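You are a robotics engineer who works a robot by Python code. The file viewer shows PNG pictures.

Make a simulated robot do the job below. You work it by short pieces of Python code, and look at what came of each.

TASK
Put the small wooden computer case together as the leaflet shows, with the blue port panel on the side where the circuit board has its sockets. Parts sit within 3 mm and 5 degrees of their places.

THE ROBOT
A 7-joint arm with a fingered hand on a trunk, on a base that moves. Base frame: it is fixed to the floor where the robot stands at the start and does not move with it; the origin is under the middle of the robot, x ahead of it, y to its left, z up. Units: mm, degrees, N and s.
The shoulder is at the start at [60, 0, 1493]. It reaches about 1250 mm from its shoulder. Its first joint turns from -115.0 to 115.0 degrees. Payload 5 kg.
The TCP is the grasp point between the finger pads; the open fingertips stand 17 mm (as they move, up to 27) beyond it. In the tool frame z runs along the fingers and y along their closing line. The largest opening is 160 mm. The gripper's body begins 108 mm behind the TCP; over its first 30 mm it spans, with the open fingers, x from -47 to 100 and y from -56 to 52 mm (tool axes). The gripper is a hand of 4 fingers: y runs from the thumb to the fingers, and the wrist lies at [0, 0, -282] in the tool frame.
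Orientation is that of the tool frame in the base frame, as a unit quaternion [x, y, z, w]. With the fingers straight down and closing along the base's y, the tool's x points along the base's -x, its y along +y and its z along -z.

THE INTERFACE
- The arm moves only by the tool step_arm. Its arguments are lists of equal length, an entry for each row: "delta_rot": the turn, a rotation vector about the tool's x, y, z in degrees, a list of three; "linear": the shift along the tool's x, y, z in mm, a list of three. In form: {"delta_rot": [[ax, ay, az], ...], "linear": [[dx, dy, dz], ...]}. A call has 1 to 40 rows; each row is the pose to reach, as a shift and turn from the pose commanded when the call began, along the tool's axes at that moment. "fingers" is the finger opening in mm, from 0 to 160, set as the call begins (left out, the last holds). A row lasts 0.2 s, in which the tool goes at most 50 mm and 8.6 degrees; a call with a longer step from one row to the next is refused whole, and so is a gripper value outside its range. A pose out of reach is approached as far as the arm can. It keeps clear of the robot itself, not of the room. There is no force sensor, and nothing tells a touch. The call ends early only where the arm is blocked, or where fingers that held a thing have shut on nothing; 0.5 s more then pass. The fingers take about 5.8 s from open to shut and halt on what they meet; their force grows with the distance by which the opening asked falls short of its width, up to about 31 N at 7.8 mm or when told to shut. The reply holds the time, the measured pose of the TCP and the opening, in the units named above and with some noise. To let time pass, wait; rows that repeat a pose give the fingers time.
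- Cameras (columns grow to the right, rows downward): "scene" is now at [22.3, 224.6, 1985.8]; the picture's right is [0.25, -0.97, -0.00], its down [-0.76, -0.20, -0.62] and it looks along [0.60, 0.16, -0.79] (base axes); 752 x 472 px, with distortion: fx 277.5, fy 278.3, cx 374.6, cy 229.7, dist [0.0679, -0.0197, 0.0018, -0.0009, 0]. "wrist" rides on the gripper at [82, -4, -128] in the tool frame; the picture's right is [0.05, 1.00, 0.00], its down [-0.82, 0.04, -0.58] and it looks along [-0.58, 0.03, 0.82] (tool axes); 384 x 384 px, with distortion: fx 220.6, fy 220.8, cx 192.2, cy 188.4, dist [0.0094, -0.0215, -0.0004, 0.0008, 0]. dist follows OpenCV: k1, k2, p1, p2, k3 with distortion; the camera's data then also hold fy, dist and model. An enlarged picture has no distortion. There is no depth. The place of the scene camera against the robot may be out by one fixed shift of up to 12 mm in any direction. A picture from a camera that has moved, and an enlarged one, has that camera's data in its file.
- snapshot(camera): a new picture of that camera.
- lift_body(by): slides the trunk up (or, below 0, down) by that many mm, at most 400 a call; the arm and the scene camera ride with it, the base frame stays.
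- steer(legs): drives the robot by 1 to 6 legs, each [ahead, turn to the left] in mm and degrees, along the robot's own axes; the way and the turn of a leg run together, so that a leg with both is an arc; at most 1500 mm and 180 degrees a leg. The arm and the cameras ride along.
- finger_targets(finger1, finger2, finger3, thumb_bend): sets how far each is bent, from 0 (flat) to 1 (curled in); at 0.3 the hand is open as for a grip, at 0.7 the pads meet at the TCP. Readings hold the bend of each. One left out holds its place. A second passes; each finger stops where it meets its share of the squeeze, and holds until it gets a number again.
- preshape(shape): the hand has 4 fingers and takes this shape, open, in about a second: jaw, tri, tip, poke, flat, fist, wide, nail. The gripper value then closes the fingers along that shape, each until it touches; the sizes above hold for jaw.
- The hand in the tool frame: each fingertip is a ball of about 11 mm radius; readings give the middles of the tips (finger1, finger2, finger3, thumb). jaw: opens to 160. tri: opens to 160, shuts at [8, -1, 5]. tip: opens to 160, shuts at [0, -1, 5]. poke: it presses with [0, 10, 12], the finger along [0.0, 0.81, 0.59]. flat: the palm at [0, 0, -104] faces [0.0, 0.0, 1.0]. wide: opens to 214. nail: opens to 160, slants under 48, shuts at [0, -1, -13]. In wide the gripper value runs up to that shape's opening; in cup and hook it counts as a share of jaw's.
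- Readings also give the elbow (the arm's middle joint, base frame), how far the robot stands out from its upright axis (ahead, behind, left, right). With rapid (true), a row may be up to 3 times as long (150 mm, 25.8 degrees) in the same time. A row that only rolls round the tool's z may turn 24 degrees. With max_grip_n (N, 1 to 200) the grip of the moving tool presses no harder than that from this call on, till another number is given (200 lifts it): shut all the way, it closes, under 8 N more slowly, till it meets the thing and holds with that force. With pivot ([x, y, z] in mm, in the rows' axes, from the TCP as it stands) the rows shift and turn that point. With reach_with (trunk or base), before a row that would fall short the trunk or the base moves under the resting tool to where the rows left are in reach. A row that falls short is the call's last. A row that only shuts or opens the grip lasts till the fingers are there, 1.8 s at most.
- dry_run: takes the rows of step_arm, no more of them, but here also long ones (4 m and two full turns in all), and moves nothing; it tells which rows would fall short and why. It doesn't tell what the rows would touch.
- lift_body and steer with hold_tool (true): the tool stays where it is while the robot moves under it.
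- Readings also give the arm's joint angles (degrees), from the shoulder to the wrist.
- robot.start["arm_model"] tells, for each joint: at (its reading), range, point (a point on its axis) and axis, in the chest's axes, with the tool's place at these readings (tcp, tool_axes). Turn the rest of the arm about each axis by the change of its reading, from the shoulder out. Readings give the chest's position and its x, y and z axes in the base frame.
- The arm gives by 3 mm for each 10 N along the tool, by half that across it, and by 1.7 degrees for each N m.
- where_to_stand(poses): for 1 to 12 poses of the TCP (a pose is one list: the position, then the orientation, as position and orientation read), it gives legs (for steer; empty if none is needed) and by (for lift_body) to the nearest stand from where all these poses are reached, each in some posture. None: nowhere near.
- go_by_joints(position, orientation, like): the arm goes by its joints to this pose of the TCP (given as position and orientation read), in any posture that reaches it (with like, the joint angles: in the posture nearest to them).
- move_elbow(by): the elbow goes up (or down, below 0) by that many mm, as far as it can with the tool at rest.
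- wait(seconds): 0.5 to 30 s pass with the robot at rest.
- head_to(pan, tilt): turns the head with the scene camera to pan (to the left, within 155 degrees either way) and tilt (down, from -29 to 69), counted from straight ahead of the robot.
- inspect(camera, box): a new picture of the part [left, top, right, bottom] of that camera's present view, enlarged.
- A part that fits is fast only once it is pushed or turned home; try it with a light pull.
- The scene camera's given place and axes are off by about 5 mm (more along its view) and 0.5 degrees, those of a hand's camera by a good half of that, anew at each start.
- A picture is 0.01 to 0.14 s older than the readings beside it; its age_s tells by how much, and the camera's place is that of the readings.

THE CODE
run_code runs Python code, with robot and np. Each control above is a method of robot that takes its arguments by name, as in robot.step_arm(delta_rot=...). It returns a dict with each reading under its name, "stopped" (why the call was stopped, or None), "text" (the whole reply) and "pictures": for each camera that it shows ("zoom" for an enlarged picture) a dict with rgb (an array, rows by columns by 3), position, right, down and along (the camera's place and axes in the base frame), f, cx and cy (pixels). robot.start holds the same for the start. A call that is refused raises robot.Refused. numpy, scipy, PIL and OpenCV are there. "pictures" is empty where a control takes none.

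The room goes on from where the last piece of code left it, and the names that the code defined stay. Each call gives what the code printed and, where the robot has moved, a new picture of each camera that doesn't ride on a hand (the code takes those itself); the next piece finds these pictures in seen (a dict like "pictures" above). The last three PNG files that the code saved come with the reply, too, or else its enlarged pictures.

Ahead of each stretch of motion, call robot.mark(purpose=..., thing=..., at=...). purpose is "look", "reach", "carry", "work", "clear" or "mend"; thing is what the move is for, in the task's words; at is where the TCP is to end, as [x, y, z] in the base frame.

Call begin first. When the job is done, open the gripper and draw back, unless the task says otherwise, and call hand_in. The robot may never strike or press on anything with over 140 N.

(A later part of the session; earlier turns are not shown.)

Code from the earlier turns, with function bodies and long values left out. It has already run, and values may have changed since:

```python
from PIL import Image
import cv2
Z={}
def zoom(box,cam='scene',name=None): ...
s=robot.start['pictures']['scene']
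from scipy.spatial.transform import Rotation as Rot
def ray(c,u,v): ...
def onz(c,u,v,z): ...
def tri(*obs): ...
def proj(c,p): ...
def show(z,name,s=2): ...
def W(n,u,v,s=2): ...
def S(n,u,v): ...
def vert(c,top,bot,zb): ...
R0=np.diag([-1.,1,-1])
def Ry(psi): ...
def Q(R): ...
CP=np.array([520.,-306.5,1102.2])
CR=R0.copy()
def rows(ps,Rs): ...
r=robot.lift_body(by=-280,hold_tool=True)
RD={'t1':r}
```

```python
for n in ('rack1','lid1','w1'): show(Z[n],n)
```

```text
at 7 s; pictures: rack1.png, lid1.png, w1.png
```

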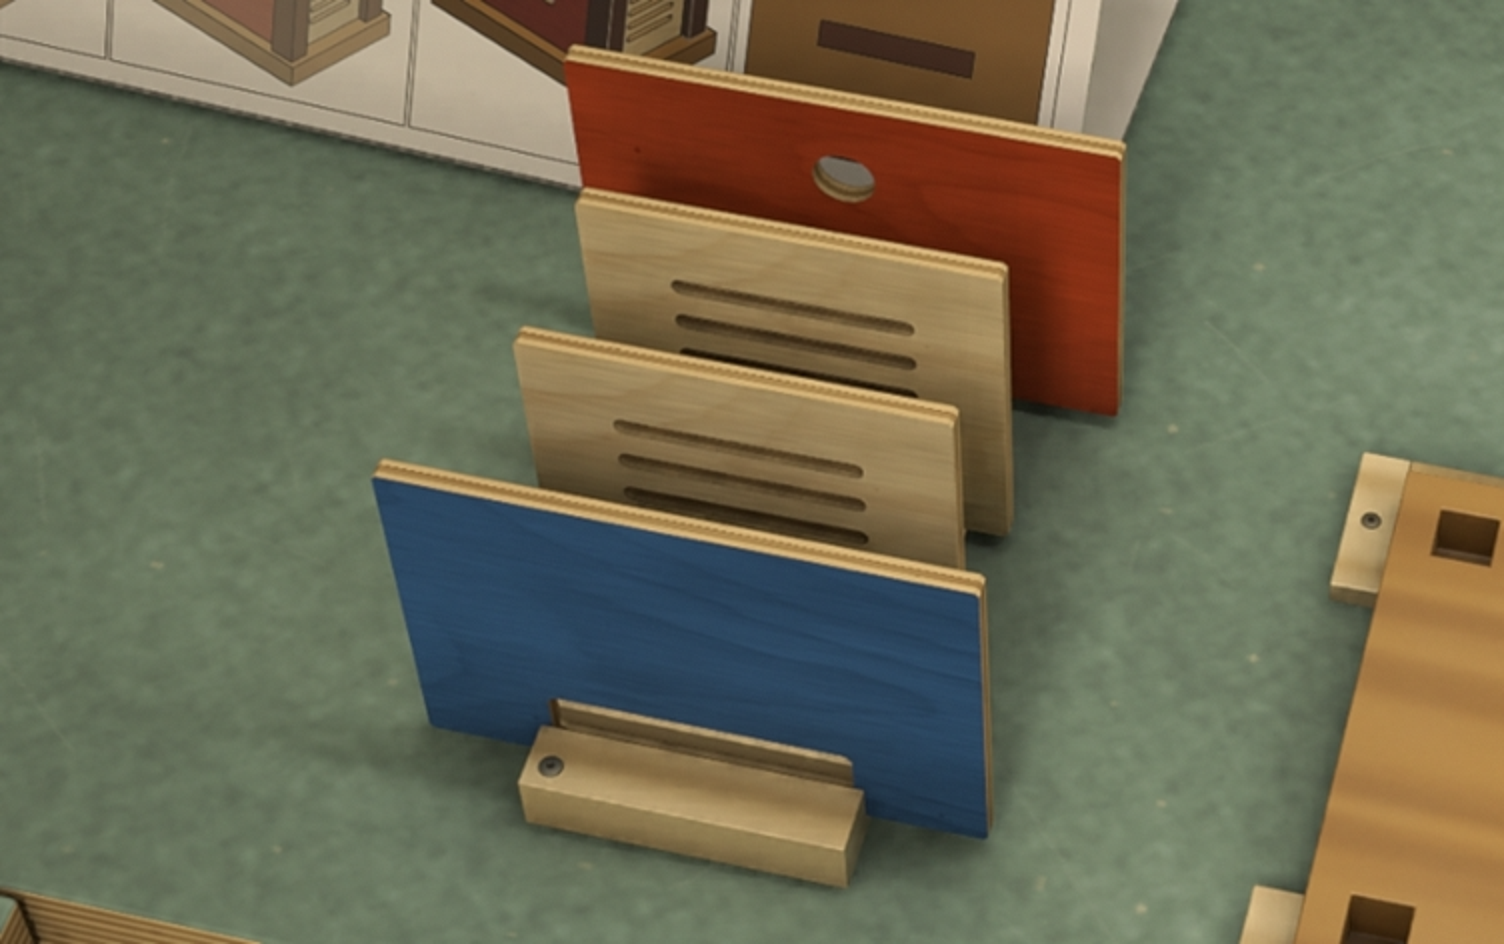

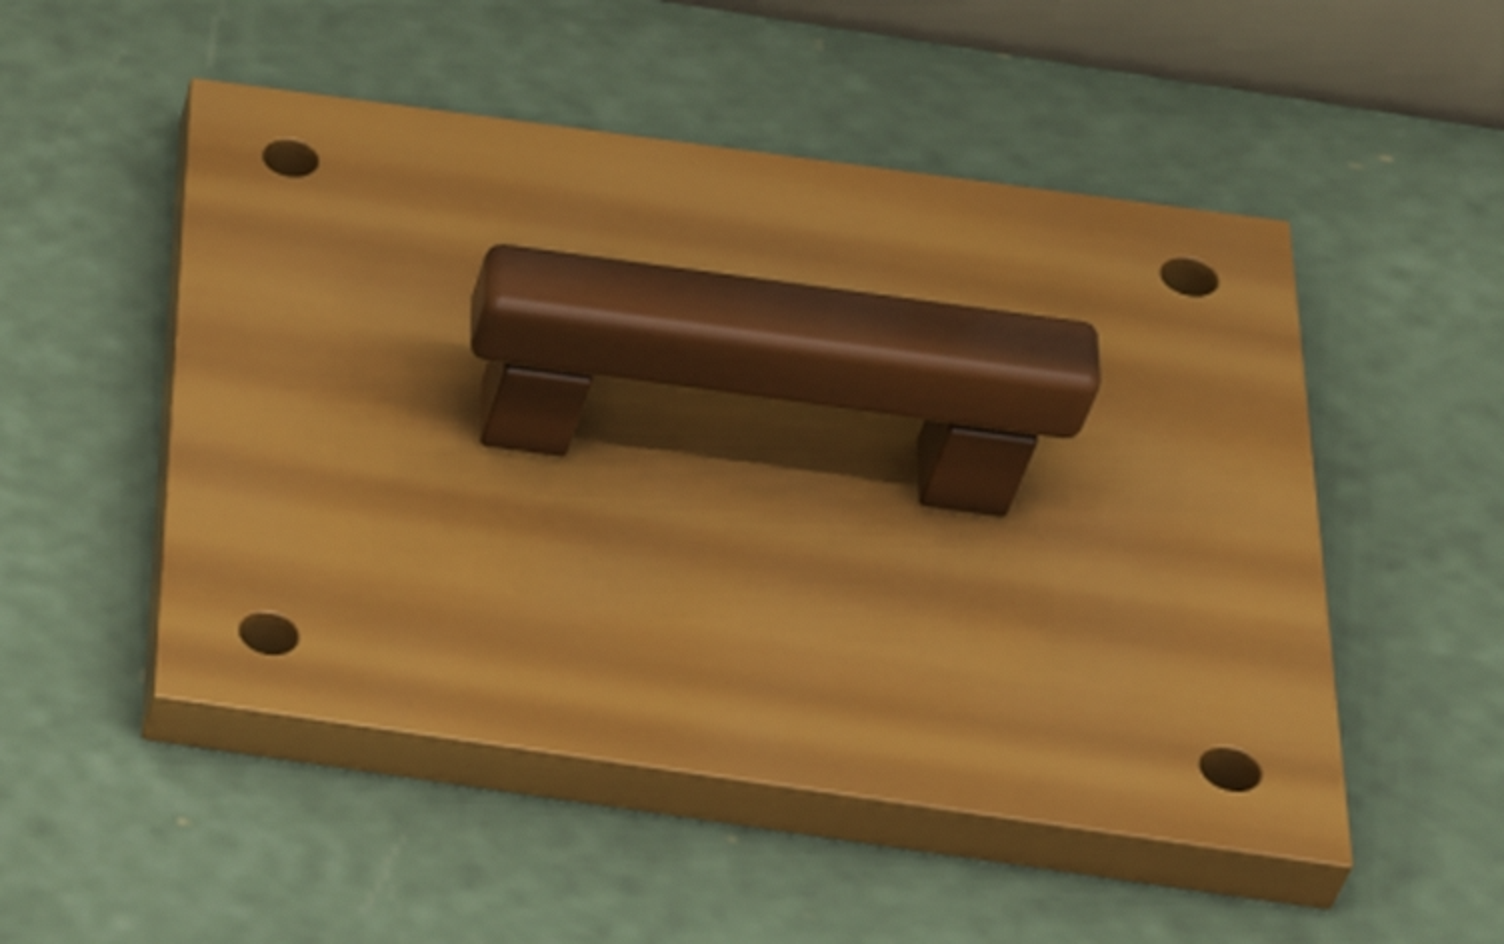

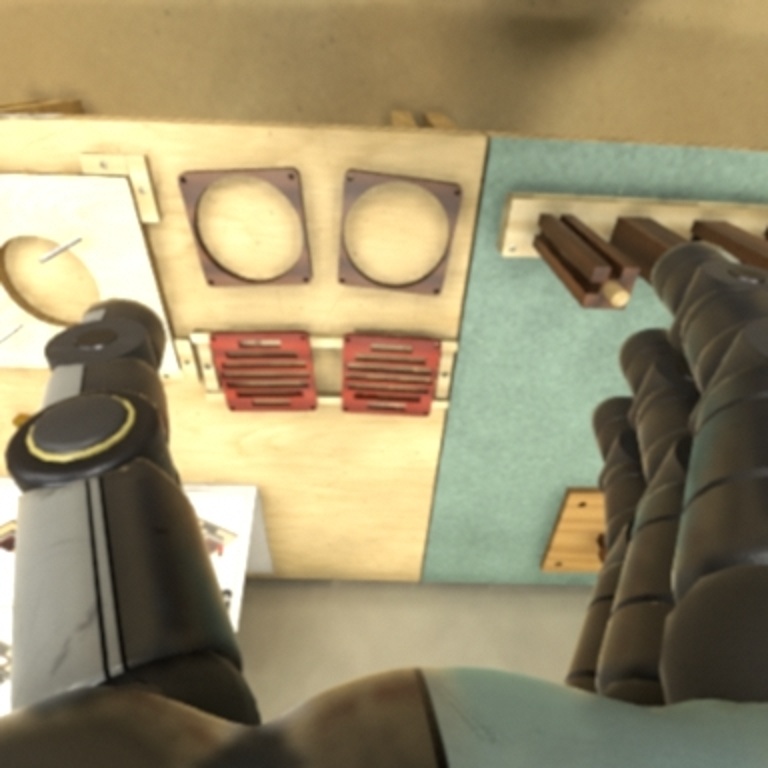

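```python
for n,b in [('w1a',[245,85,330,170]),('w1b',[255,232,319,296]),('w1c',[88,75,232,219])]:
    z=zoom(b,'wrist',n);show(z,n)
zoom([580,200,752,310],'scene','hand1');zoom([548,240,650,330],'scene','fan1')
```

```text
at 7 s; pictures: w1a.png, w1b.png, w1c.png
```

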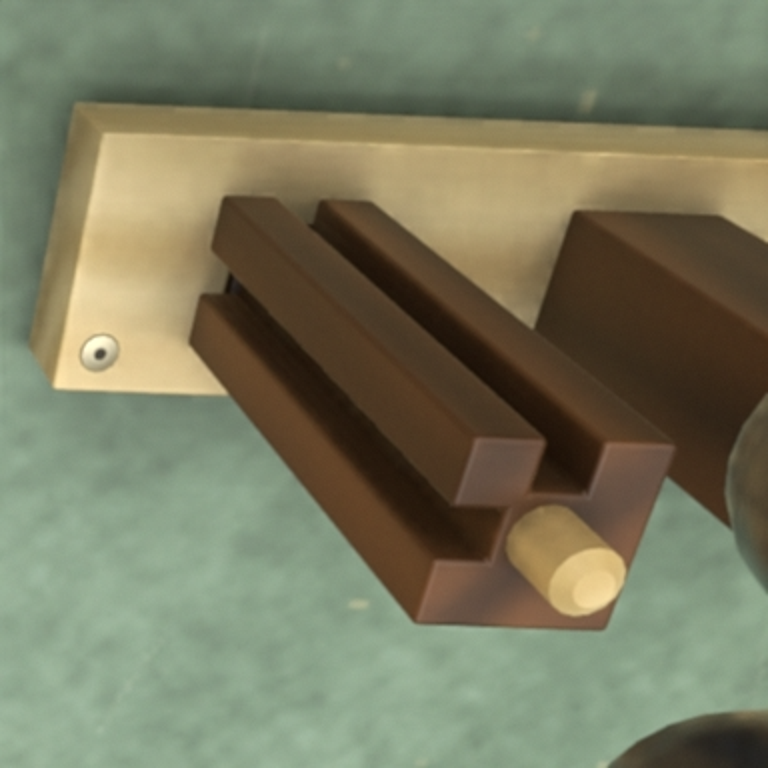

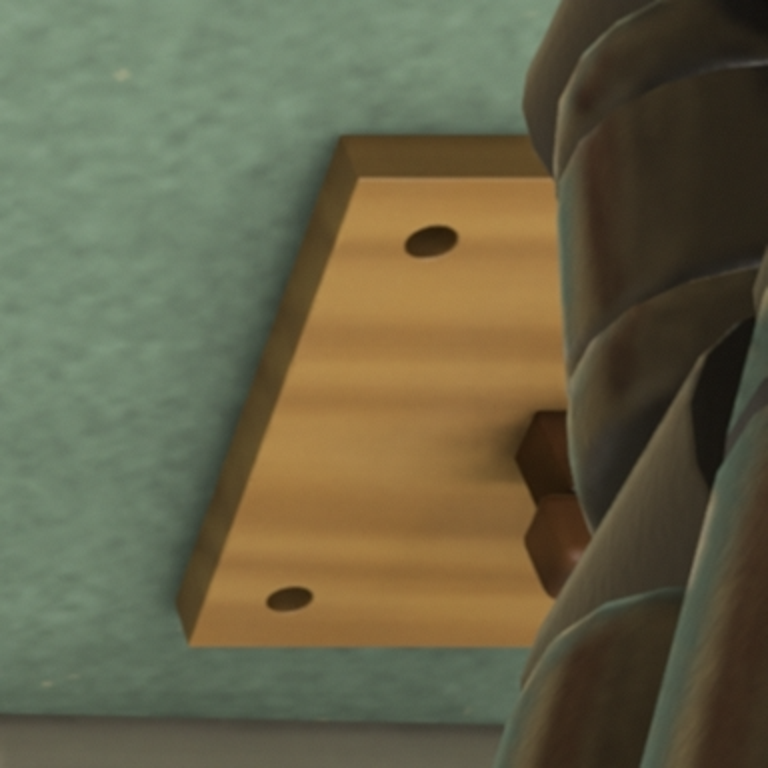

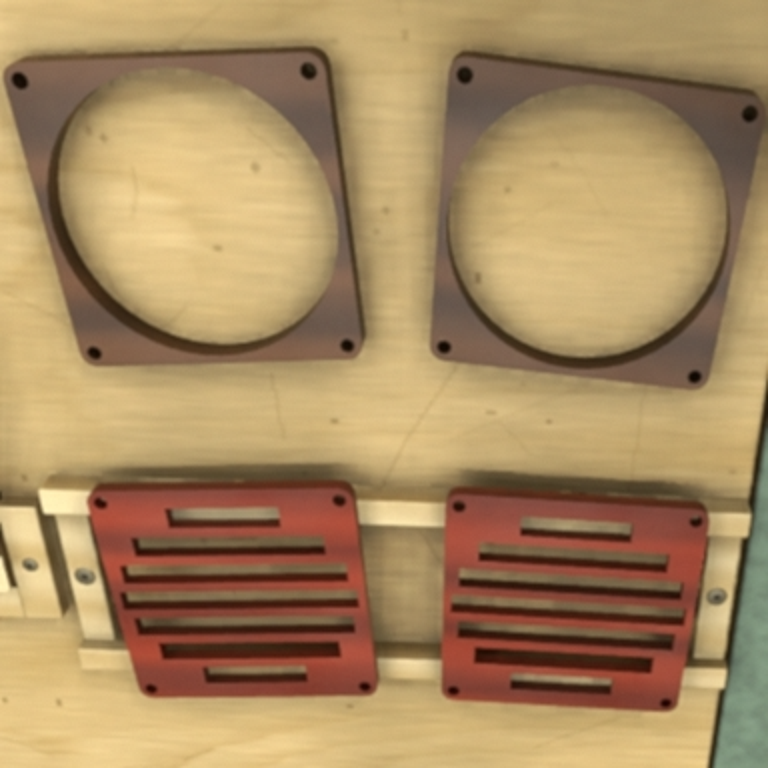

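```python
show(Z['hand1'],'hand1');show(Z['fan1'],'fan1')
```

```text
at 7 s; pictures: hand1.png, fan1.png
```

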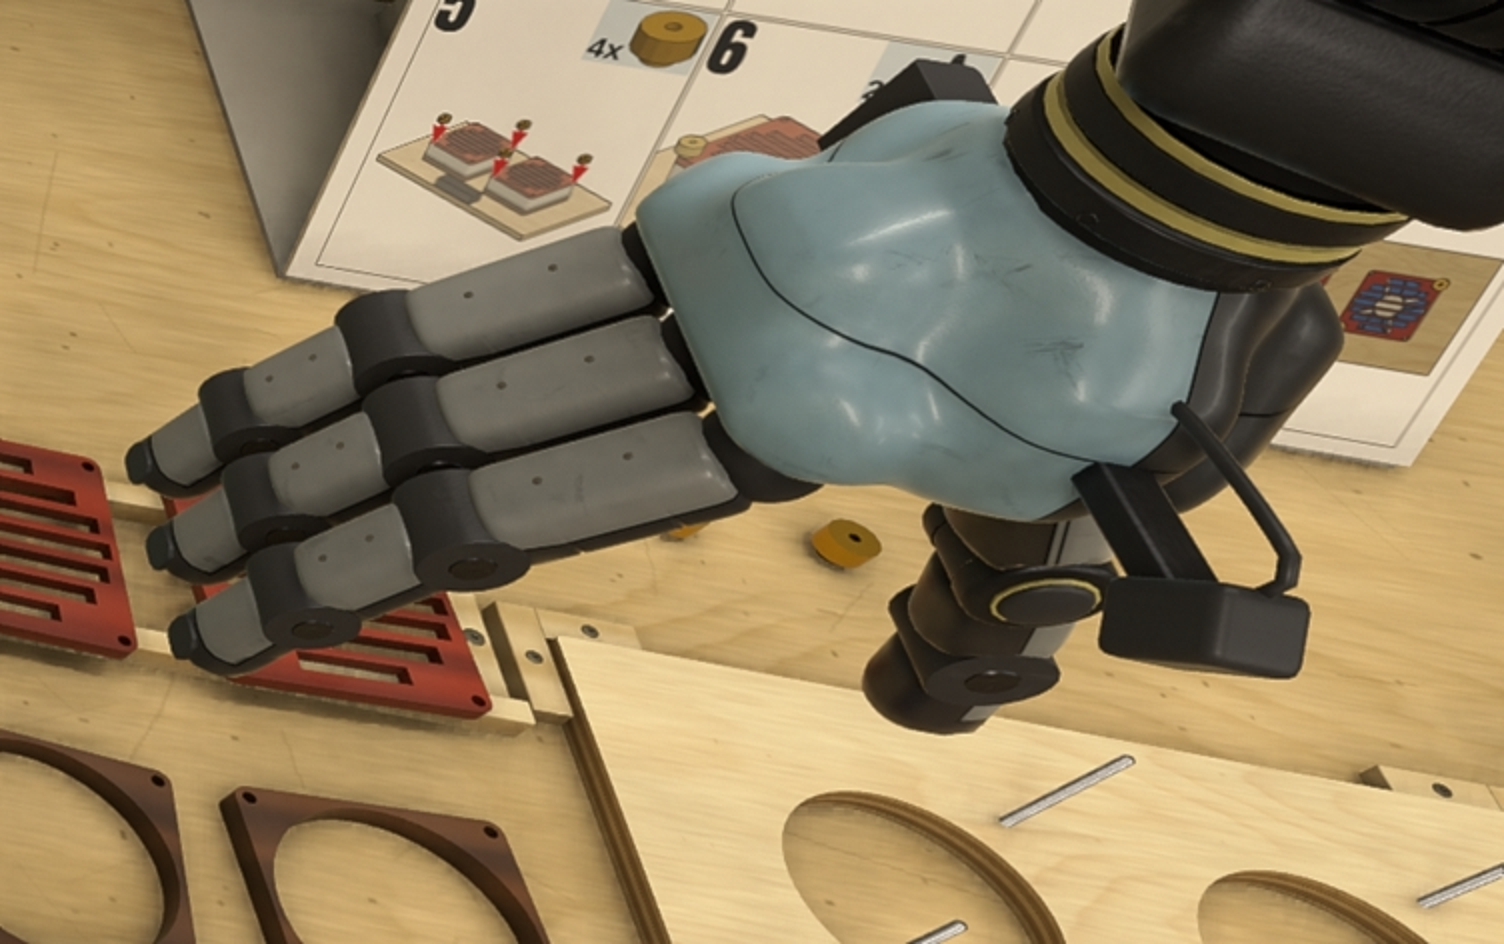

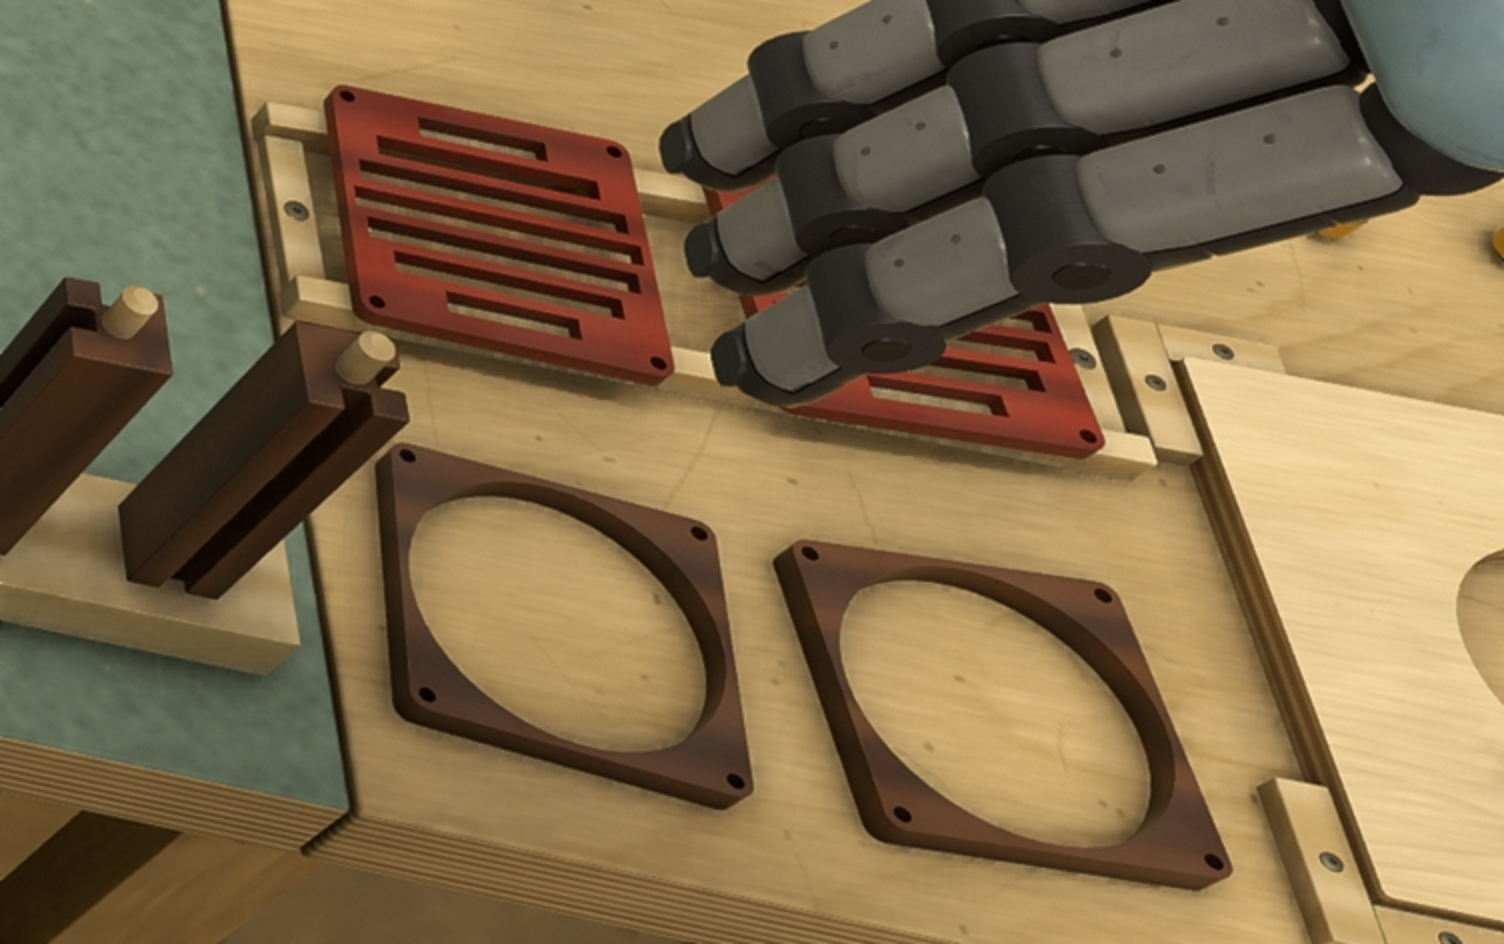

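```python
from scipy.spatial.transform import Slerp
CP=np.array([683.6,-309.8,1103.9]);CR=Ry(0.05)
LAST=None
def meas(r):
    R=Rot.from_quat(r['orientation']).as_matrix();return np.array(r['position']),R
def send(ps,Rs,quiet=False,**kw):
    global CP,CR,LAST
    r=robot.step_arm(**rows(ps,Rs),**kw);LAST=r
    CP=np.array(ps[-1],float);CR=Rs[-1]
    p,R=meas(r)
    print('n',len(ps),'stopped',r['stopped'],'t',r['clock'],'pos',p,'err',p-CP,'roterr',Rot.from_matrix(R@CR.T).as_rotvec(degrees=True),'w',r['gripper_width'])
    if not quiet: print('  tips',r['fingertips'],'\n  q',r['joint angles'],'chest',r['chest position'])
    if r['stopped']: print(r['text'])
    return r
def plan(wps,R=None,rad=30,v=40,v0=8,v1=6,acc=10,rs=(0,1),wmax=8,slow=None,nmin=1):
    # rounded polyline from the commanded pose; speeds in mm per row
    P=[CP.copy()]+[np.array(w,float) for w in wps];R=CR if R is None else R
    pts=[P[0]]
    for i in range(1,len(P)-1):
        a,b,c=P[i-1],P[i],P[i+1];ra=rad[i-1] if hasattr(rad,'__len__') else rad
        la,lc=np.linalg.norm(b-a),np.linalg.norm(c-b)
        d1=min(ra,la*(0.5 if i>1 else 1));d2=min(ra,lc*(0.5 if i<len(P)-2 else 1))
        A=b+(a-b)/la*d1;C=b+(c-b)/lc*d2
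        for t in np.linspace(0,1,20): pts.append((1-t)**2*A+2*t*(1-t)*b+t*t*C)
    pts.append(P[-1]);pts=np.array(pts)
    sl=np.r_[0,np.cumsum(np.linalg.norm(np.diff(pts,axis=0),axis=1)+1e-9)];L=sl[-1]
    ang=np.degrees(Rot.from_matrix(CR.T@R).magnitude())
    ss=np.linspace(0,L,2001)
    u=np.clip((ss/L-rs[0])/(rs[1]-rs[0]),0,1);u=0.5*u+0.5*u*u*(3-2*u)
    vv=np.full_like(ss,v);vv=np.minimum(vv,wmax/np.maximum(np.gradient(u,ss)*ang,1e-9))
    if slow:
        for (a,b,vs) in slow:
            a=a if a>=0 else L+a;b=b if b>0 else L+b
            m=(ss>=a)&(ss<=b);vv[m]=np.minimum(vv[m],vs)
    vv[0]=min(vv[0],v0);vv[-1]=min(vv[-1],v1);ds=L/2000
    for i in range(1,2001): vv[i]=min(vv[i],np.sqrt(vv[i-1]**2+2*acc*ds))
    for i in range(1999,-1,-1): vv[i]=min(vv[i],np.sqrt(vv[i+1]**2+2*acc*ds))
    T=np.r_[0,np.cumsum(ds/(0.5*(vv[1:]+vv[:-1])))];n=max(nmin,int(np.ceil(T[-1])))
    sk=np.interp(np.arange(1,n+1)/n*T[-1],T,ss)
    ps=np.stack([np.interp(sk,sl,pts[:,k]) for k in range(3)],1)
    Rs=Slerp([0,1],Rot.from_matrix([CR,R]))(np.clip(np.interp(sk,ss,u),0,1)).as_matrix()
    return list(ps),list(Rs)
def go(wps,R=None,fingers=None,grip=None,**k):
    ps,Rs=plan(wps,R,**k);kw={}
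    if fingers is not None: kw['fingers']=fingers
    if grip is not None: kw['max_grip_n']=grip
    return send(ps,Rs,**kw)
robot.mark(purpose='reach',thing='first corner post',at=[700,0,975])
r=go([[700,-40,1085],[700,0,1050]],Ry(-89),fingers=55,rad=50);RD['t2']=r
Z['w2']=zoom([0,0,384,384],'wrist');show(Z['w2'],'w2',3)
```

```text
n 14 stopped None t 9.9 pos [ 701.7    1.2 1049.1] err [ 1.7  1.2 -0.9] roterr [-0.25  0.24 -0.19] w 55.9
  tips [[30.0, 37.4, 6.2], [0.0, 37.2, 5.7], [-29.9, 38.3, 5.2], [-0.2, -40.5, 4.1]] 
  q [6.9, 16.0, 8.3, 129.1, -4.4, 35.4, 3.8] chest [164.5, -0.3, 1213.1]
at 10 s; pictures: scene, w2.png
```

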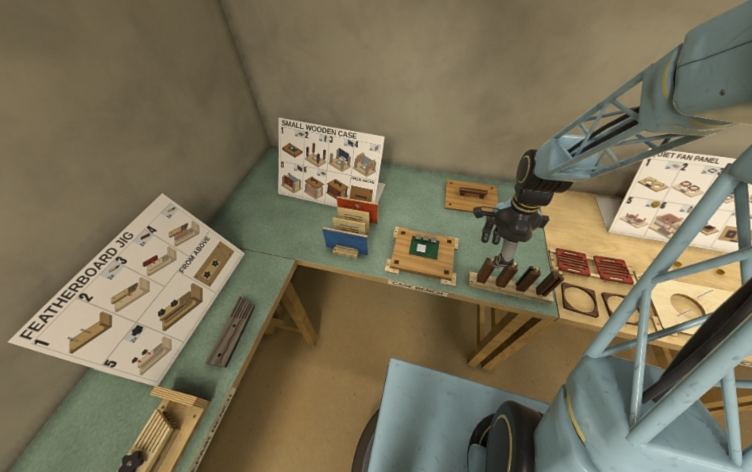

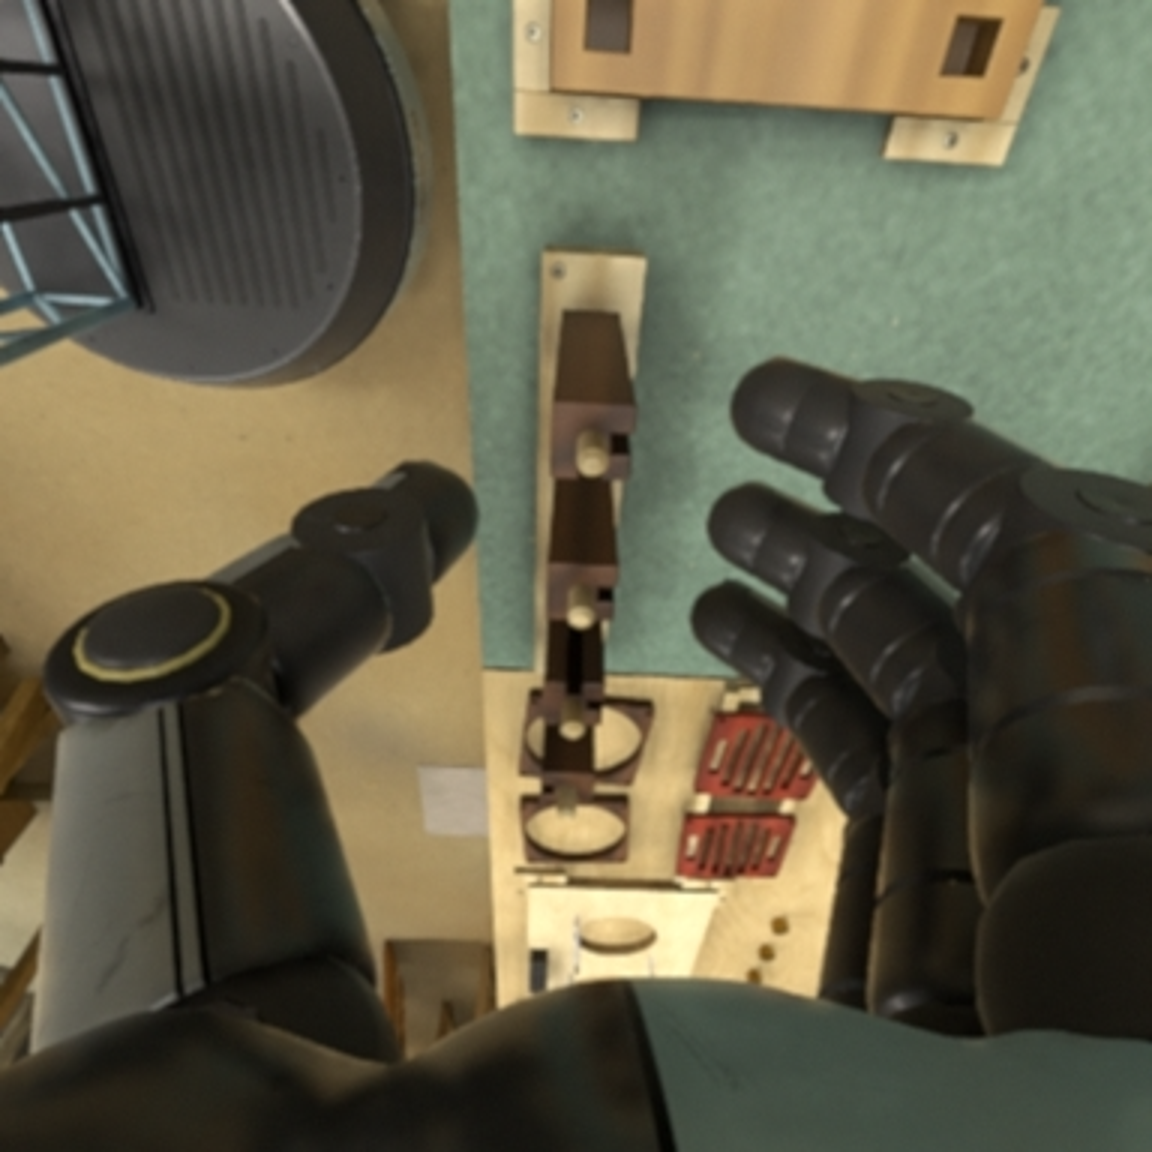

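```python
for n,b in [('w2a',[155,78,245,168]),('w2b',[150,178,250,278]),('w2c',[160,0,224,64]),('w2d',[290,0,354,64]),('w2e',[165,220,275,330])]:
    z=zoom(b,'wrist',n)
print(Z['w2']['position'],Z['w2a']['position'])
def side(names,out,s=2):
    ims=[Image.fromarray(Z[n]['rgb']) for n in names]
    ims=[i.resize((i.width*s,i.height*s),Image.BICUBIC) for i in ims]
    o=Image.new('RGB',(sum(i.width for i in ims),max(i.height for i in ims)));x=0
    for i in ims: o.paste(i,(x,0));x+=i.width
    o.save(out+'.png')
side(['w2a','w2b'],'a');side(['w2c','w2d'],'b');side(['w2e'],'c')
```

```text
[ 696.6   85.4 1176.7] [ 696.6   85.4 1176.7]
at 10 s; pictures: a.png, b.png, c.png
```

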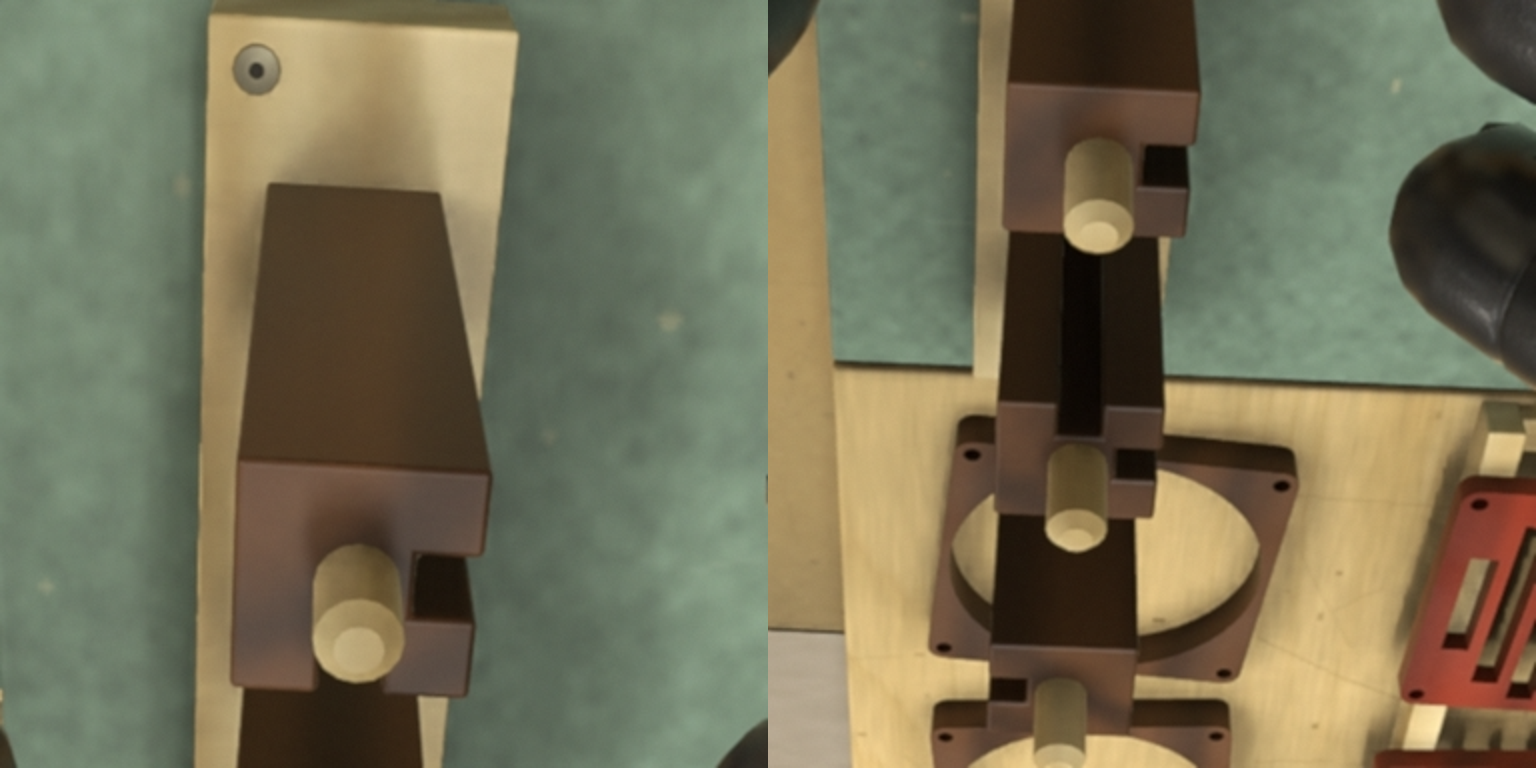

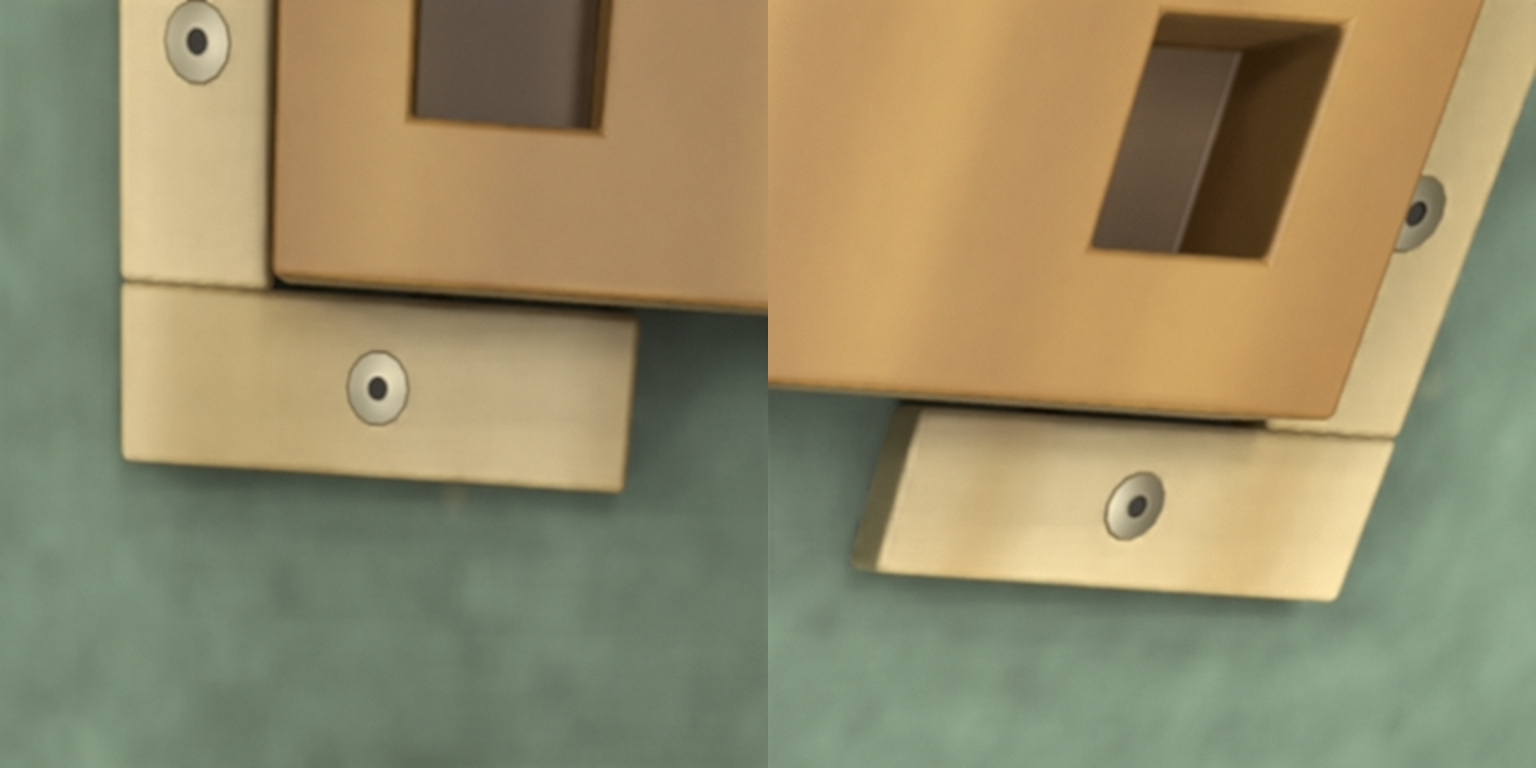

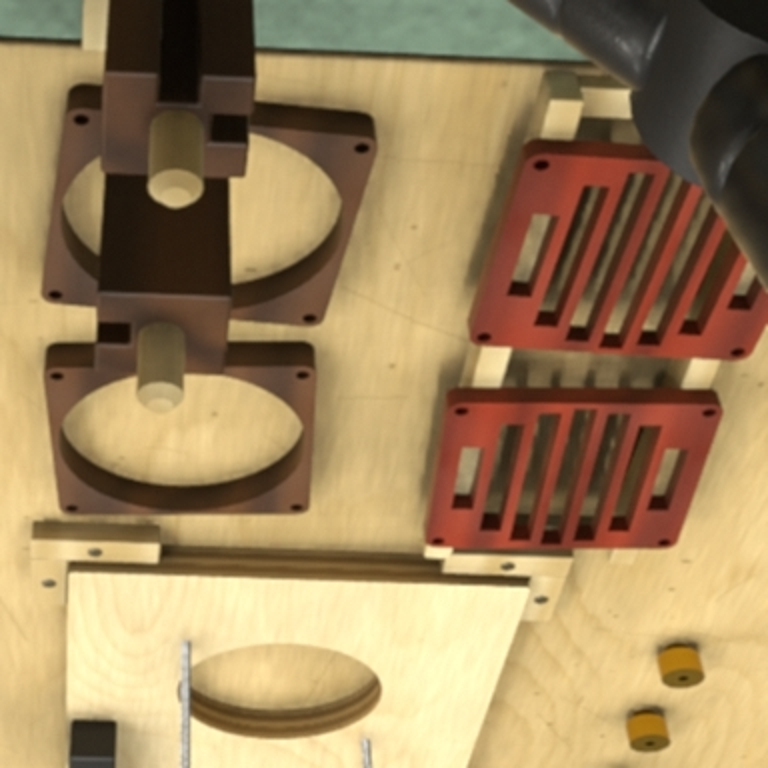

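```python
from scipy.optimize import least_squares
OBS=[]
def add(n,d,s=2,ox=0,sig=1.0):
    for k,(u,v) in d.items(): OBS.append((n,k,(u-ox+.5)/s-.5,(v+.5)/s-.5,sig))
add('w2a',dict(p1tnl=(238,459),p1tfl=(492,472),p1tnr=(231,686),p1tfr=(468,697),p1bnl=(268,183),p1bfl=(440,193),pin1=(358,650),rsL=(256,70),rtnl=(209,13),rtfl=(518,32)))
add('w2b',dict(p2tnl=(1007,84),p2tfl=(1200,92),p2tnr=(1003,230),p2tfr=(1186,237),pin2=(1098,236),p3tnl=(998,401),p3tfl=(1164,409),p3tnr=(995,512),p3tfr=(1153,518),pin3=(1076,539),p4tnl=(991,645),p4tfl=(1136,651),p4tnr=(988,728),p4tfr=(1129,734)),ox=768)
add('w2c',dict(sNr=(197,41),sRn=(378,388),hnrnr=(410,119),hnrfr=(603,132),cnr=(276,277)))
add('w2d',dict(hfrnl=(1161,11),hfrfl=(1346,23),hfrnr=(1089,250),hfrfr=(1268,261),sRf=(1135,506),cfr=(1334,419)),ox=768)
add('base1',dict(hnlnl=(359,577),hnlnr=(427,589),hnlfl=(371,520),hnlfr=(438,531),hnrnl=(1052,720),hnrnr=(1122,732),hnrfl=(1057,660),hnrfr=(1127,671),hflnl=(454,171),hflnr=(517,181),hflfl=(463,122),hflfr=(526,132),hfrnl=(1095,292),hfrnr=(1160,303),hfrfl=(1099,241),hfrfr=(1164,252),cnl=(303,604),cnr=(1166,783),cfl=(431,82),cfr=(1210,228),sNr=(1081,826),sRn=(1189,784),sRf=(1226,292),sNl=(360,674),sLn=(278,595),sLf=(391,133),rsL=(1433,821)))
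add('base',dict(cnl=(159,315),cnr=(571,398),cfl=(219,53),cfr=(600,128),sNr=(531.5,420),sRn=(584,400),sRf=(609.5,160),sNl=(186.5,347),sLn=(146,308.5),sLf=(199.5,80),rsL=(699,418)),s=1)
add('p12_1',dict(p1tnl=(474,273),p1tnr=(708,320),p1tfl=(473,89),p1tfr=(703,133),p1bnl=(200,733),p1bnr=(409,777),p1bfl=(202,560),pin1=(632,133),p2tnl=(1027,383),p2tnr=(1266,430),p2tfl=(1016,194),p2tfr=(1251,239),p2bnl=(697,835),p2bnr=(911,880),p2bfl=(693,659),pin2=(1191,240),rsL=(73,724),rtnl=(15,762),rtfl=(26,463)))
add('p34_1',dict(p3tnl=(591,282),p3tnr=(822,327),p3tfl=(570,99),p3tfr=(798,142),p3bnl=(224,705),p3bnr=(431,748),p3bfl=(211,538),pin3=(752,147),p4tnl=(1140,389),p4tnr=(1376,435),p4tfl=(1109,202),p4bnl=(716,806),p4bnr=(927,851),p4bfl=(695,635),pin4=(1305,252)))
add('p12',dict(p1tnl=(219,247),p1tnr=(320,266),p1tfl=(222,163),p1tfr=(322,183),p2tnl=(459,295),p2tnr=(562,315),p2tfl=(460,211),p2tfr=(562,231)),s=1,sig=1.5)
add('p34',dict(p3tnl=(219,253),p3tnr=(324,273),p3tfl=(217,168),p3tfr=(320,188),p4tnl=(468,303),p4tnr=(573,323),p4tfl=(463,216),p4tfr=(567,237),RAnl=(620,193),Afl=(642,366)),s=1,sig=1.5)
add('w1a',dict(p4tnr=(476,436),p4tnl=(674,445),p4tfr=(416,623),p4tfl=(605,630),p4bnr=(225,196),p4bnl=(371,202),p4bfr=(189,341),pin4=(594,588),p3bnr=(574,210),p3bnl=(720,215),rtnr=(104,132),rtfr=(53,388),rsR=(99,352),rbnr=(76,102)))
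add('w0a',dict(pin4=(450,714),p4tnl=(510,613),p4tnr=(381,608),p4tfr=(353,696),p4bnl=(368,273),p4bnr=(264,270),p3bnl=(613,281),p3bnr=(511,279),rtnr=(178,233),rbnr=(164,184),rsR=(181,354),rtfr=(150,375)))
add('w1b',dict(lhnr=(431,241),lhfr=(289,598),ltnr=(358,177),ltfr=(189,646),lbnr=(340,135)))
add('w0b',dict(lhnr=(392,285),lhfr=(291,548),ltnr=(328,238),ltfr=(208,583),lbnr=(316,197)))
add('lid1',dict(lhnl=(269,633),lhnr=(1230,769),lhfl=(290,158),lhfr=(1189,277),ltnl=(155,696),ltnr=(1353,867),ltfl=(192,79),ltfr=(1290,222),lbnr=(1331,908),lbnl=(143,738)))
add('lid',dict(lhnl=(170.5,319.5),lhnr=(562,378),lhfl=(185,112),lhfr=(556,165),ltnr=(610,419),ltfr=(599,141),lbnr=(604,435),ltnl=(124,346),ltfl=(145,78),lbnl=(119,362)),s=1)
add('w0c',dict(Anl=(739,124),Anr=(471,95),Afl=(694,323),Afr=(452,299),Bnl=(325,92),Bnr=(54,98),Bfl=(359,298),Bfr=(115,303),RAnl=(698,443),RAnr=(466,431),RAfl=(672,591),RAfr=(460,580),RBnl=(350,426),RBnr=(117,428),RBfl=(373,576),RBfr=(160,578)),sig=.6)
add('w1c',dict(Anl=(749,114),Anr=(464,75),Afl=(694,377),Afr=(443,347),Bnl=(308,70),Bnr=(19,80),Bfl=(347,345),Bfr=(94,353),RAnl=(696,521),RAnr=(458,506),RAfl=(665,703),RAfr=(453,690),RBnl=(339,500),RBnr=(100,503),RBfl=(364,686),RBfr=(151,688)),sig=.6)
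add('fan1',dict(Anl=(427,694),Anr=(736,781),Afl=(407,455),Afr=(699,533),Bnl=(902,815),Bnr=(1213,861),Bfl=(809,553),Bfr=(1102,595),RAnl=(377,301),RAnr=(658,363),RAfl=(347,95),RAfr=(614,151),RBnr=(1088,436)),sig=.6)
add('w2e',dict(Anl=(81,119),Afl=(362,148),Anr=(55,294),Afr=(309,318),Bnl=(57,375),Bfl=(302,375),Bnr=(71,508),Bfr=(297,507),RAnl=(541,165),RAnr=(484,337),RAfr=(738,352),RBnl=(461,411),RBfl=(709,412),RBnr=(438,541),RBfr=(664,542)),sig=.6)
def camR(c):
    M=np.stack([c['right'],c['down'],c['along']],1);u,_,vt=np.linalg.svd(M);return u@vt
def kind(c): return 'w' if c['rgb'].shape[1]==384 else 's'
def skey(c): return (kind(c),)+tuple(np.round(c['position'],1))+tuple(np.round(c['along'],4))
def rv(a): return Rot.from_rotvec(a,degrees=True).as_matrix()
def BA(verbose=True):
    global CAL,STA,PT
    st=sorted({skey(Z[o[0]]) for o in OBS});pn=sorted({o[1] for o in OBS})
    si={k:i for i,k in enumerate(st)};pi={k:i for i,k in enumerate(pn)}
    cams={skey(Z[o[0]]):Z[o[0]] for o in OBS}
    P0=[]
    for k in pn:
        ob=[(Z[o[0]],o[2],o[3]) for o in OBS if o[1]==k]
        P0.append(tri(*ob)[0] if len({skey(o[0]) for o in ob})>1 else onz(*ob[0],885))
    groups=[[k for k in pn if f(k)] for f in (lambda k:k[0]=='p' and k[2]=='t',lambda k:(k[0]=='p' and k[2]=='b') or k[:2]=='rt',lambda k:k[0] in 'hc',lambda k:k[0]=='s',lambda k:k[:2] in('lh','lt'),lambda k:k[0] in 'AB',lambda k:k[0]=='R',lambda k:k[:2] in('lb','rb'),lambda k:k[:3]=='pin')]
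    groups=[[pi[k] for k in g] for g in groups]
    vp=np.array([(pi[k],pi[k[:2]+'t'+k[3:]]) for k in pn if k[0]=='p' and k[2]=='b'])
    SR=np.array([camR(cams[k]) for k in st]);SP=np.array([cams[k]['position'] for k in st]);isw=np.array([k[0]=='w' for k in st]).astype(int)
    oi=np.array([si[skey(Z[o[0]])] for o in OBS]);oj=np.array([pi[o[1]] for o in OBS])
    F=np.array([Z[o[0]]['f'] for o in OBS]);C=np.array([[Z[o[0]]['cx'],Z[o[0]]['cy']] for o in OBS]);UV=np.array([o[2:4] for o in OBS]);SG=np.array([o[4] for o in OBS])
    def un(x): return x[:14].reshape(2,7),x[14:14+6*len(st)].reshape(-1,6),x[14+6*len(st):].reshape(-1,3)
    def res(x):
        cal,sn,P=un(x);e=cal[isw][:,:6]+sn
        pos=SP+np.einsum('nij,nj->ni',SR,e[:,:3]);RR=SR@rv(e[:,3:])
        q=np.einsum('nji,nj->ni',RR[oi],P[oj]-pos[oi])
        r=((C+(F*(1+cal[isw][oi,6]/100))[:,None]*q[:,:2]/q[:,2:]-UV)/SG[:,None]).ravel()
        out=[r,cal[0]/[8,8,10,.5,.5,.5,.3],cal[1]/[2.5,2.5,3.5,.3,.3,.3,.3],(sn/np.where(isw[:,None],[.3,.3,.3,.08,.08,.08],[.3,.3,.3,.02,.02,.02])).ravel()]
        for g in groups: out.append((P[g,2]-P[g,2].mean())/.15)
        out.append(((P[vp[:,0],:2]-P[vp[:,1],:2])/.2).ravel())
        return np.concatenate(out)
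    x0=np.r_[np.zeros(14+6*len(st)),np.ravel(P0)]
    sol=least_squares(res,x0,loss='soft_l1',f_scale=2)
    cal,sn,P=un(sol.x);CAL={'s':cal[0],'w':cal[1]};STA={k:sn[i] for k,i in si.items()};PT={k:P[i] for k,i in pi.items()}
    r=sol.fun[:2*len(OBS)].reshape(-1,2)
    sd=np.sqrt(np.diag(np.linalg.inv(sol.jac.T@sol.jac)))
    print('rms',r.std(),'cal',cal,'sd',sd[:14]);
    for k in st: print(k[:4],STA[k])
    for o,e in zip(OBS,r):
        if np.abs(e).max()>2: print('big',o[:2],e)
BA()
for k in PT:
    if k[0] not in 'ABR': print(k,PT[k])
```

```text
rms 0.3417117047078853 cal [[-3.27  1.11 -1.46  0.14  0.2   0.26  0.  ]
 [-4.06  1.21  1.77  0.01 -0.01 -0.07  0.11]] sd [1.84 2.35 2.97 0.05 0.09 0.12 0.19 0.78 1.82 2.54 0.07 0.1  0.12 0.18]
('s', np.float64(22.3), np.float64(224.6), np.float64(1985.8)) [-0.01 -0.   -0.02  0.   -0.    0.  ]
('s', np.float64(187.4), np.float64(224.2), np.float64(1706.6)) [ 0.    0.    0.02 -0.    0.   -0.  ]
('w', np.float64(437.4), np.float64(-310.4), np.float64(1230.6)) [0.04 0.24 0.03 0.02 0.02 0.06]
('w', np.float64(602.0), np.float64(-312.2), np.float64(1230.8)) [-0.05  0.03 -0.39 -0.14  0.02 -0.01]
('w', np.float64(696.6), np.float64(85.4), np.float64(1176.7)) [-0.03 -0.26  0.36  0.11 -0.04 -0.05]
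cfl [848.42 300.62 883.74]
cfr [850.28  91.3  883.73]
cnl [677.7  299.02 883.74]
cnr [680.79  89.14 883.73]
hflfl [836.26 289.4  883.74]
hflfr [837.06 272.3  883.74]
hflnl [819.27 288.6  883.74]
hflnr [820.1  271.66 883.74]
hfrfl [838.29 119.43 883.74]
hfrfr [838.75 102.57 883.74]
hfrnl [821.51 119.14 883.74]
hfrnr [821.82 102.27 883.74]
hnlfl [706.19 287.85 883.74]
hnlfr [707.13 271.   883.74]
hnlnl [689.21 287.36 883.74]
hnlnr [689.96 270.4  883.74]
hnrfl [707.92 117.84 883.74]
hnrfr [708.82 101.04 883.74]
hnrnl [690.95 117.41 883.74]
hnrnr [691.94 100.82 883.73]
lbnl [1008.95  140.15  862.49]
lbnr [1019.6   -69.32  862.49]
lhfl [1160.1   128.08  873.41]
lhfr [1168.53  -41.86  873.4 ]
lhnl [1029.96  121.48  873.41]
lhnr [1038.55  -48.39  873.4 ]
ltfl [1178.24  148.69  873.41]
ltfr [1189.12  -60.64  873.44]
ltnl [1009.18  140.04  873.41]
ltnr [1019.68  -69.25  873.39]
p1bfl [713.93  12.17 883.62]
p1bnl [688.49  11.84 883.67]
p1bnr [688.74 -13.64 883.65]
p1tfl [713.99  12.18 993.07]
p1tfr [714.41 -13.41 993.04]
p1tnl [688.45  11.85 993.07]
p1tnr [688.73 -13.68 993.09]
p2bfl [714.54 -48.05 883.64]
p2bnl [689.17 -48.23 883.67]
p2bnr [689.43 -73.73 883.65]
p2tfl [714.59 -48.03 993.07]
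p2tfr [715.08 -73.61 993.02]
p2tnl [689.1  -48.27 993.08]
p2tnr [689.4  -73.77 993.08]
p3bfl [ 715.02 -107.94  883.61]
p3bnl [ 689.99 -108.26  883.65]
p3bnr [ 690.3  -133.62  883.7 ]
p3tfl [ 715.14 -107.92  993.1 ]
p3tfr [ 715.7  -133.49  993.05]
p3tnl [ 689.89 -108.22  993.04]
p3tnr [ 690.23 -133.65  993.07]
p4bfl [ 715.79 -168.14  883.62]
p4bfr [ 716.14 -193.25  883.63]
p4bnl [ 690.72 -168.39  883.68]
p4bnr [ 690.84 -193.62  883.72]
p4tfl [ 715.89 -168.12  993.13]
p4tfr [ 716.21 -193.23  993.04]
p4tnl [ 690.64 -168.45  993.01]
p4tnr [ 690.78 -193.61  993.04]
pin1 [ 701.29   -0.84 1008.07]
pin2 [ 702.01  -60.92 1008.09]
pin3 [ 702.63 -120.83 1008.07]
pin4 [ 703.4  -180.83 1008.02]
rbnr [ 681.8  -215.9   862.48]
rsL [686.01  27.17 883.53]
rsR [ 718.82 -208.69  883.01]
rtfl [722.67  34.51 883.64]
rtfr [ 725.5  -215.63  883.65]
rtnl [678.94  34.06 883.63]
rtnr [ 681.74 -216.    883.64]
sLf [838.83 308.8  869.45]
sLn [687.8  307.09 869.45]
sNl [670.63 282.39 869.45]
sNr [672.39 105.9  869.45]
sRf [841.05  83.22 869.45]
sRn [690.27  81.51 869.45]
at 10 s; pictures: none, as the robot has not moved
```

```python
def cc(c,extra=None):
    cal=CAL[kind(c)];e=cal[:6]+STA.get(skey(c),np.zeros(6))
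    if extra is not None: e=e+extra
    R=camR(c);R2=R@rv(e[3:]);d=dict(c)
    d.update(position=np.array(c['position'])+R@e[:3],right=R2[:,0],down=R2[:,1],along=R2[:,2],f=c['f']*(1+cal[6]/100));return d
def up(z,s): return cv2.resize(z['rgb'],None,fx=s,fy=s,interpolation=cv2.INTER_CUBIC)
def ip(uv,s): return tuple(int(round(((a+.5)*s-.5)*16)) for a in uv)
def tips_overlay(z,r,s=4,gain=1.8):
    c=cc(z);im=np.clip(up(z,s)*gain,0,255).astype(np.uint8);p,R=meas(r)
    for t in r['fingertips']:
        X=p+R@np.array(t);d=X-c['position'];D=np.linalg.norm(d);d/=D
        a=np.cross(d,[1,0,0.3]);a/=np.linalg.norm(a);b=np.cross(d,a)
        for th in np.linspace(0,2*np.pi,40):
            cv2.circle(im,ip(proj(c,X+11/np.sqrt(1-121/D**2)*(a*np.cos(th)+b*np.sin(th))),s),20,(255,0,0),-1,cv2.LINE_AA,4)
    return im
z=zoom([110,80,300,270],'wrist','w2f')
Image.fromarray(tips_overlay(z,RD['t2'],3)).save('a.png')
z=zoom([455,195,565,295],'scene','s2f')
Image.fromarray(tips_overlay(z,RD['t2'],2,1.4)).save('b.png')
p,R=meas(RD['t2']);print(R.T@(Z['w2']['position']-p),R.T@camR(Z['w2'])*100)
p,R=meas(RD['t1']);print(R.T@(Z['w1']['position']-p),R.T@camR(Z['w1'])*100)
p,R=meas(robot.start);print(R.T@(Z['w0']['position']-p),R.T@camR(Z['w0'])*100)
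```

```text
[  83.73   -4.45 -127.94] [[  5.02 -81.37 -57.91]
 [ 99.87   4.01   3.03]
 [ -0.15 -57.99  81.47]]
[  81.7    -2.15 -126.9 ] [[  4.85 -81.64 -57.55]
 [ 99.88   4.02   2.71]
 [  0.1  -57.61  81.74]]
[  82.21   -3.18 -128.41] [[  4.92 -81.45 -57.8 ]
 [ 99.88   4.18   2.6 ]
 [  0.3  -57.86  81.56]]
at 10 s; pictures: a.png, b.png
```

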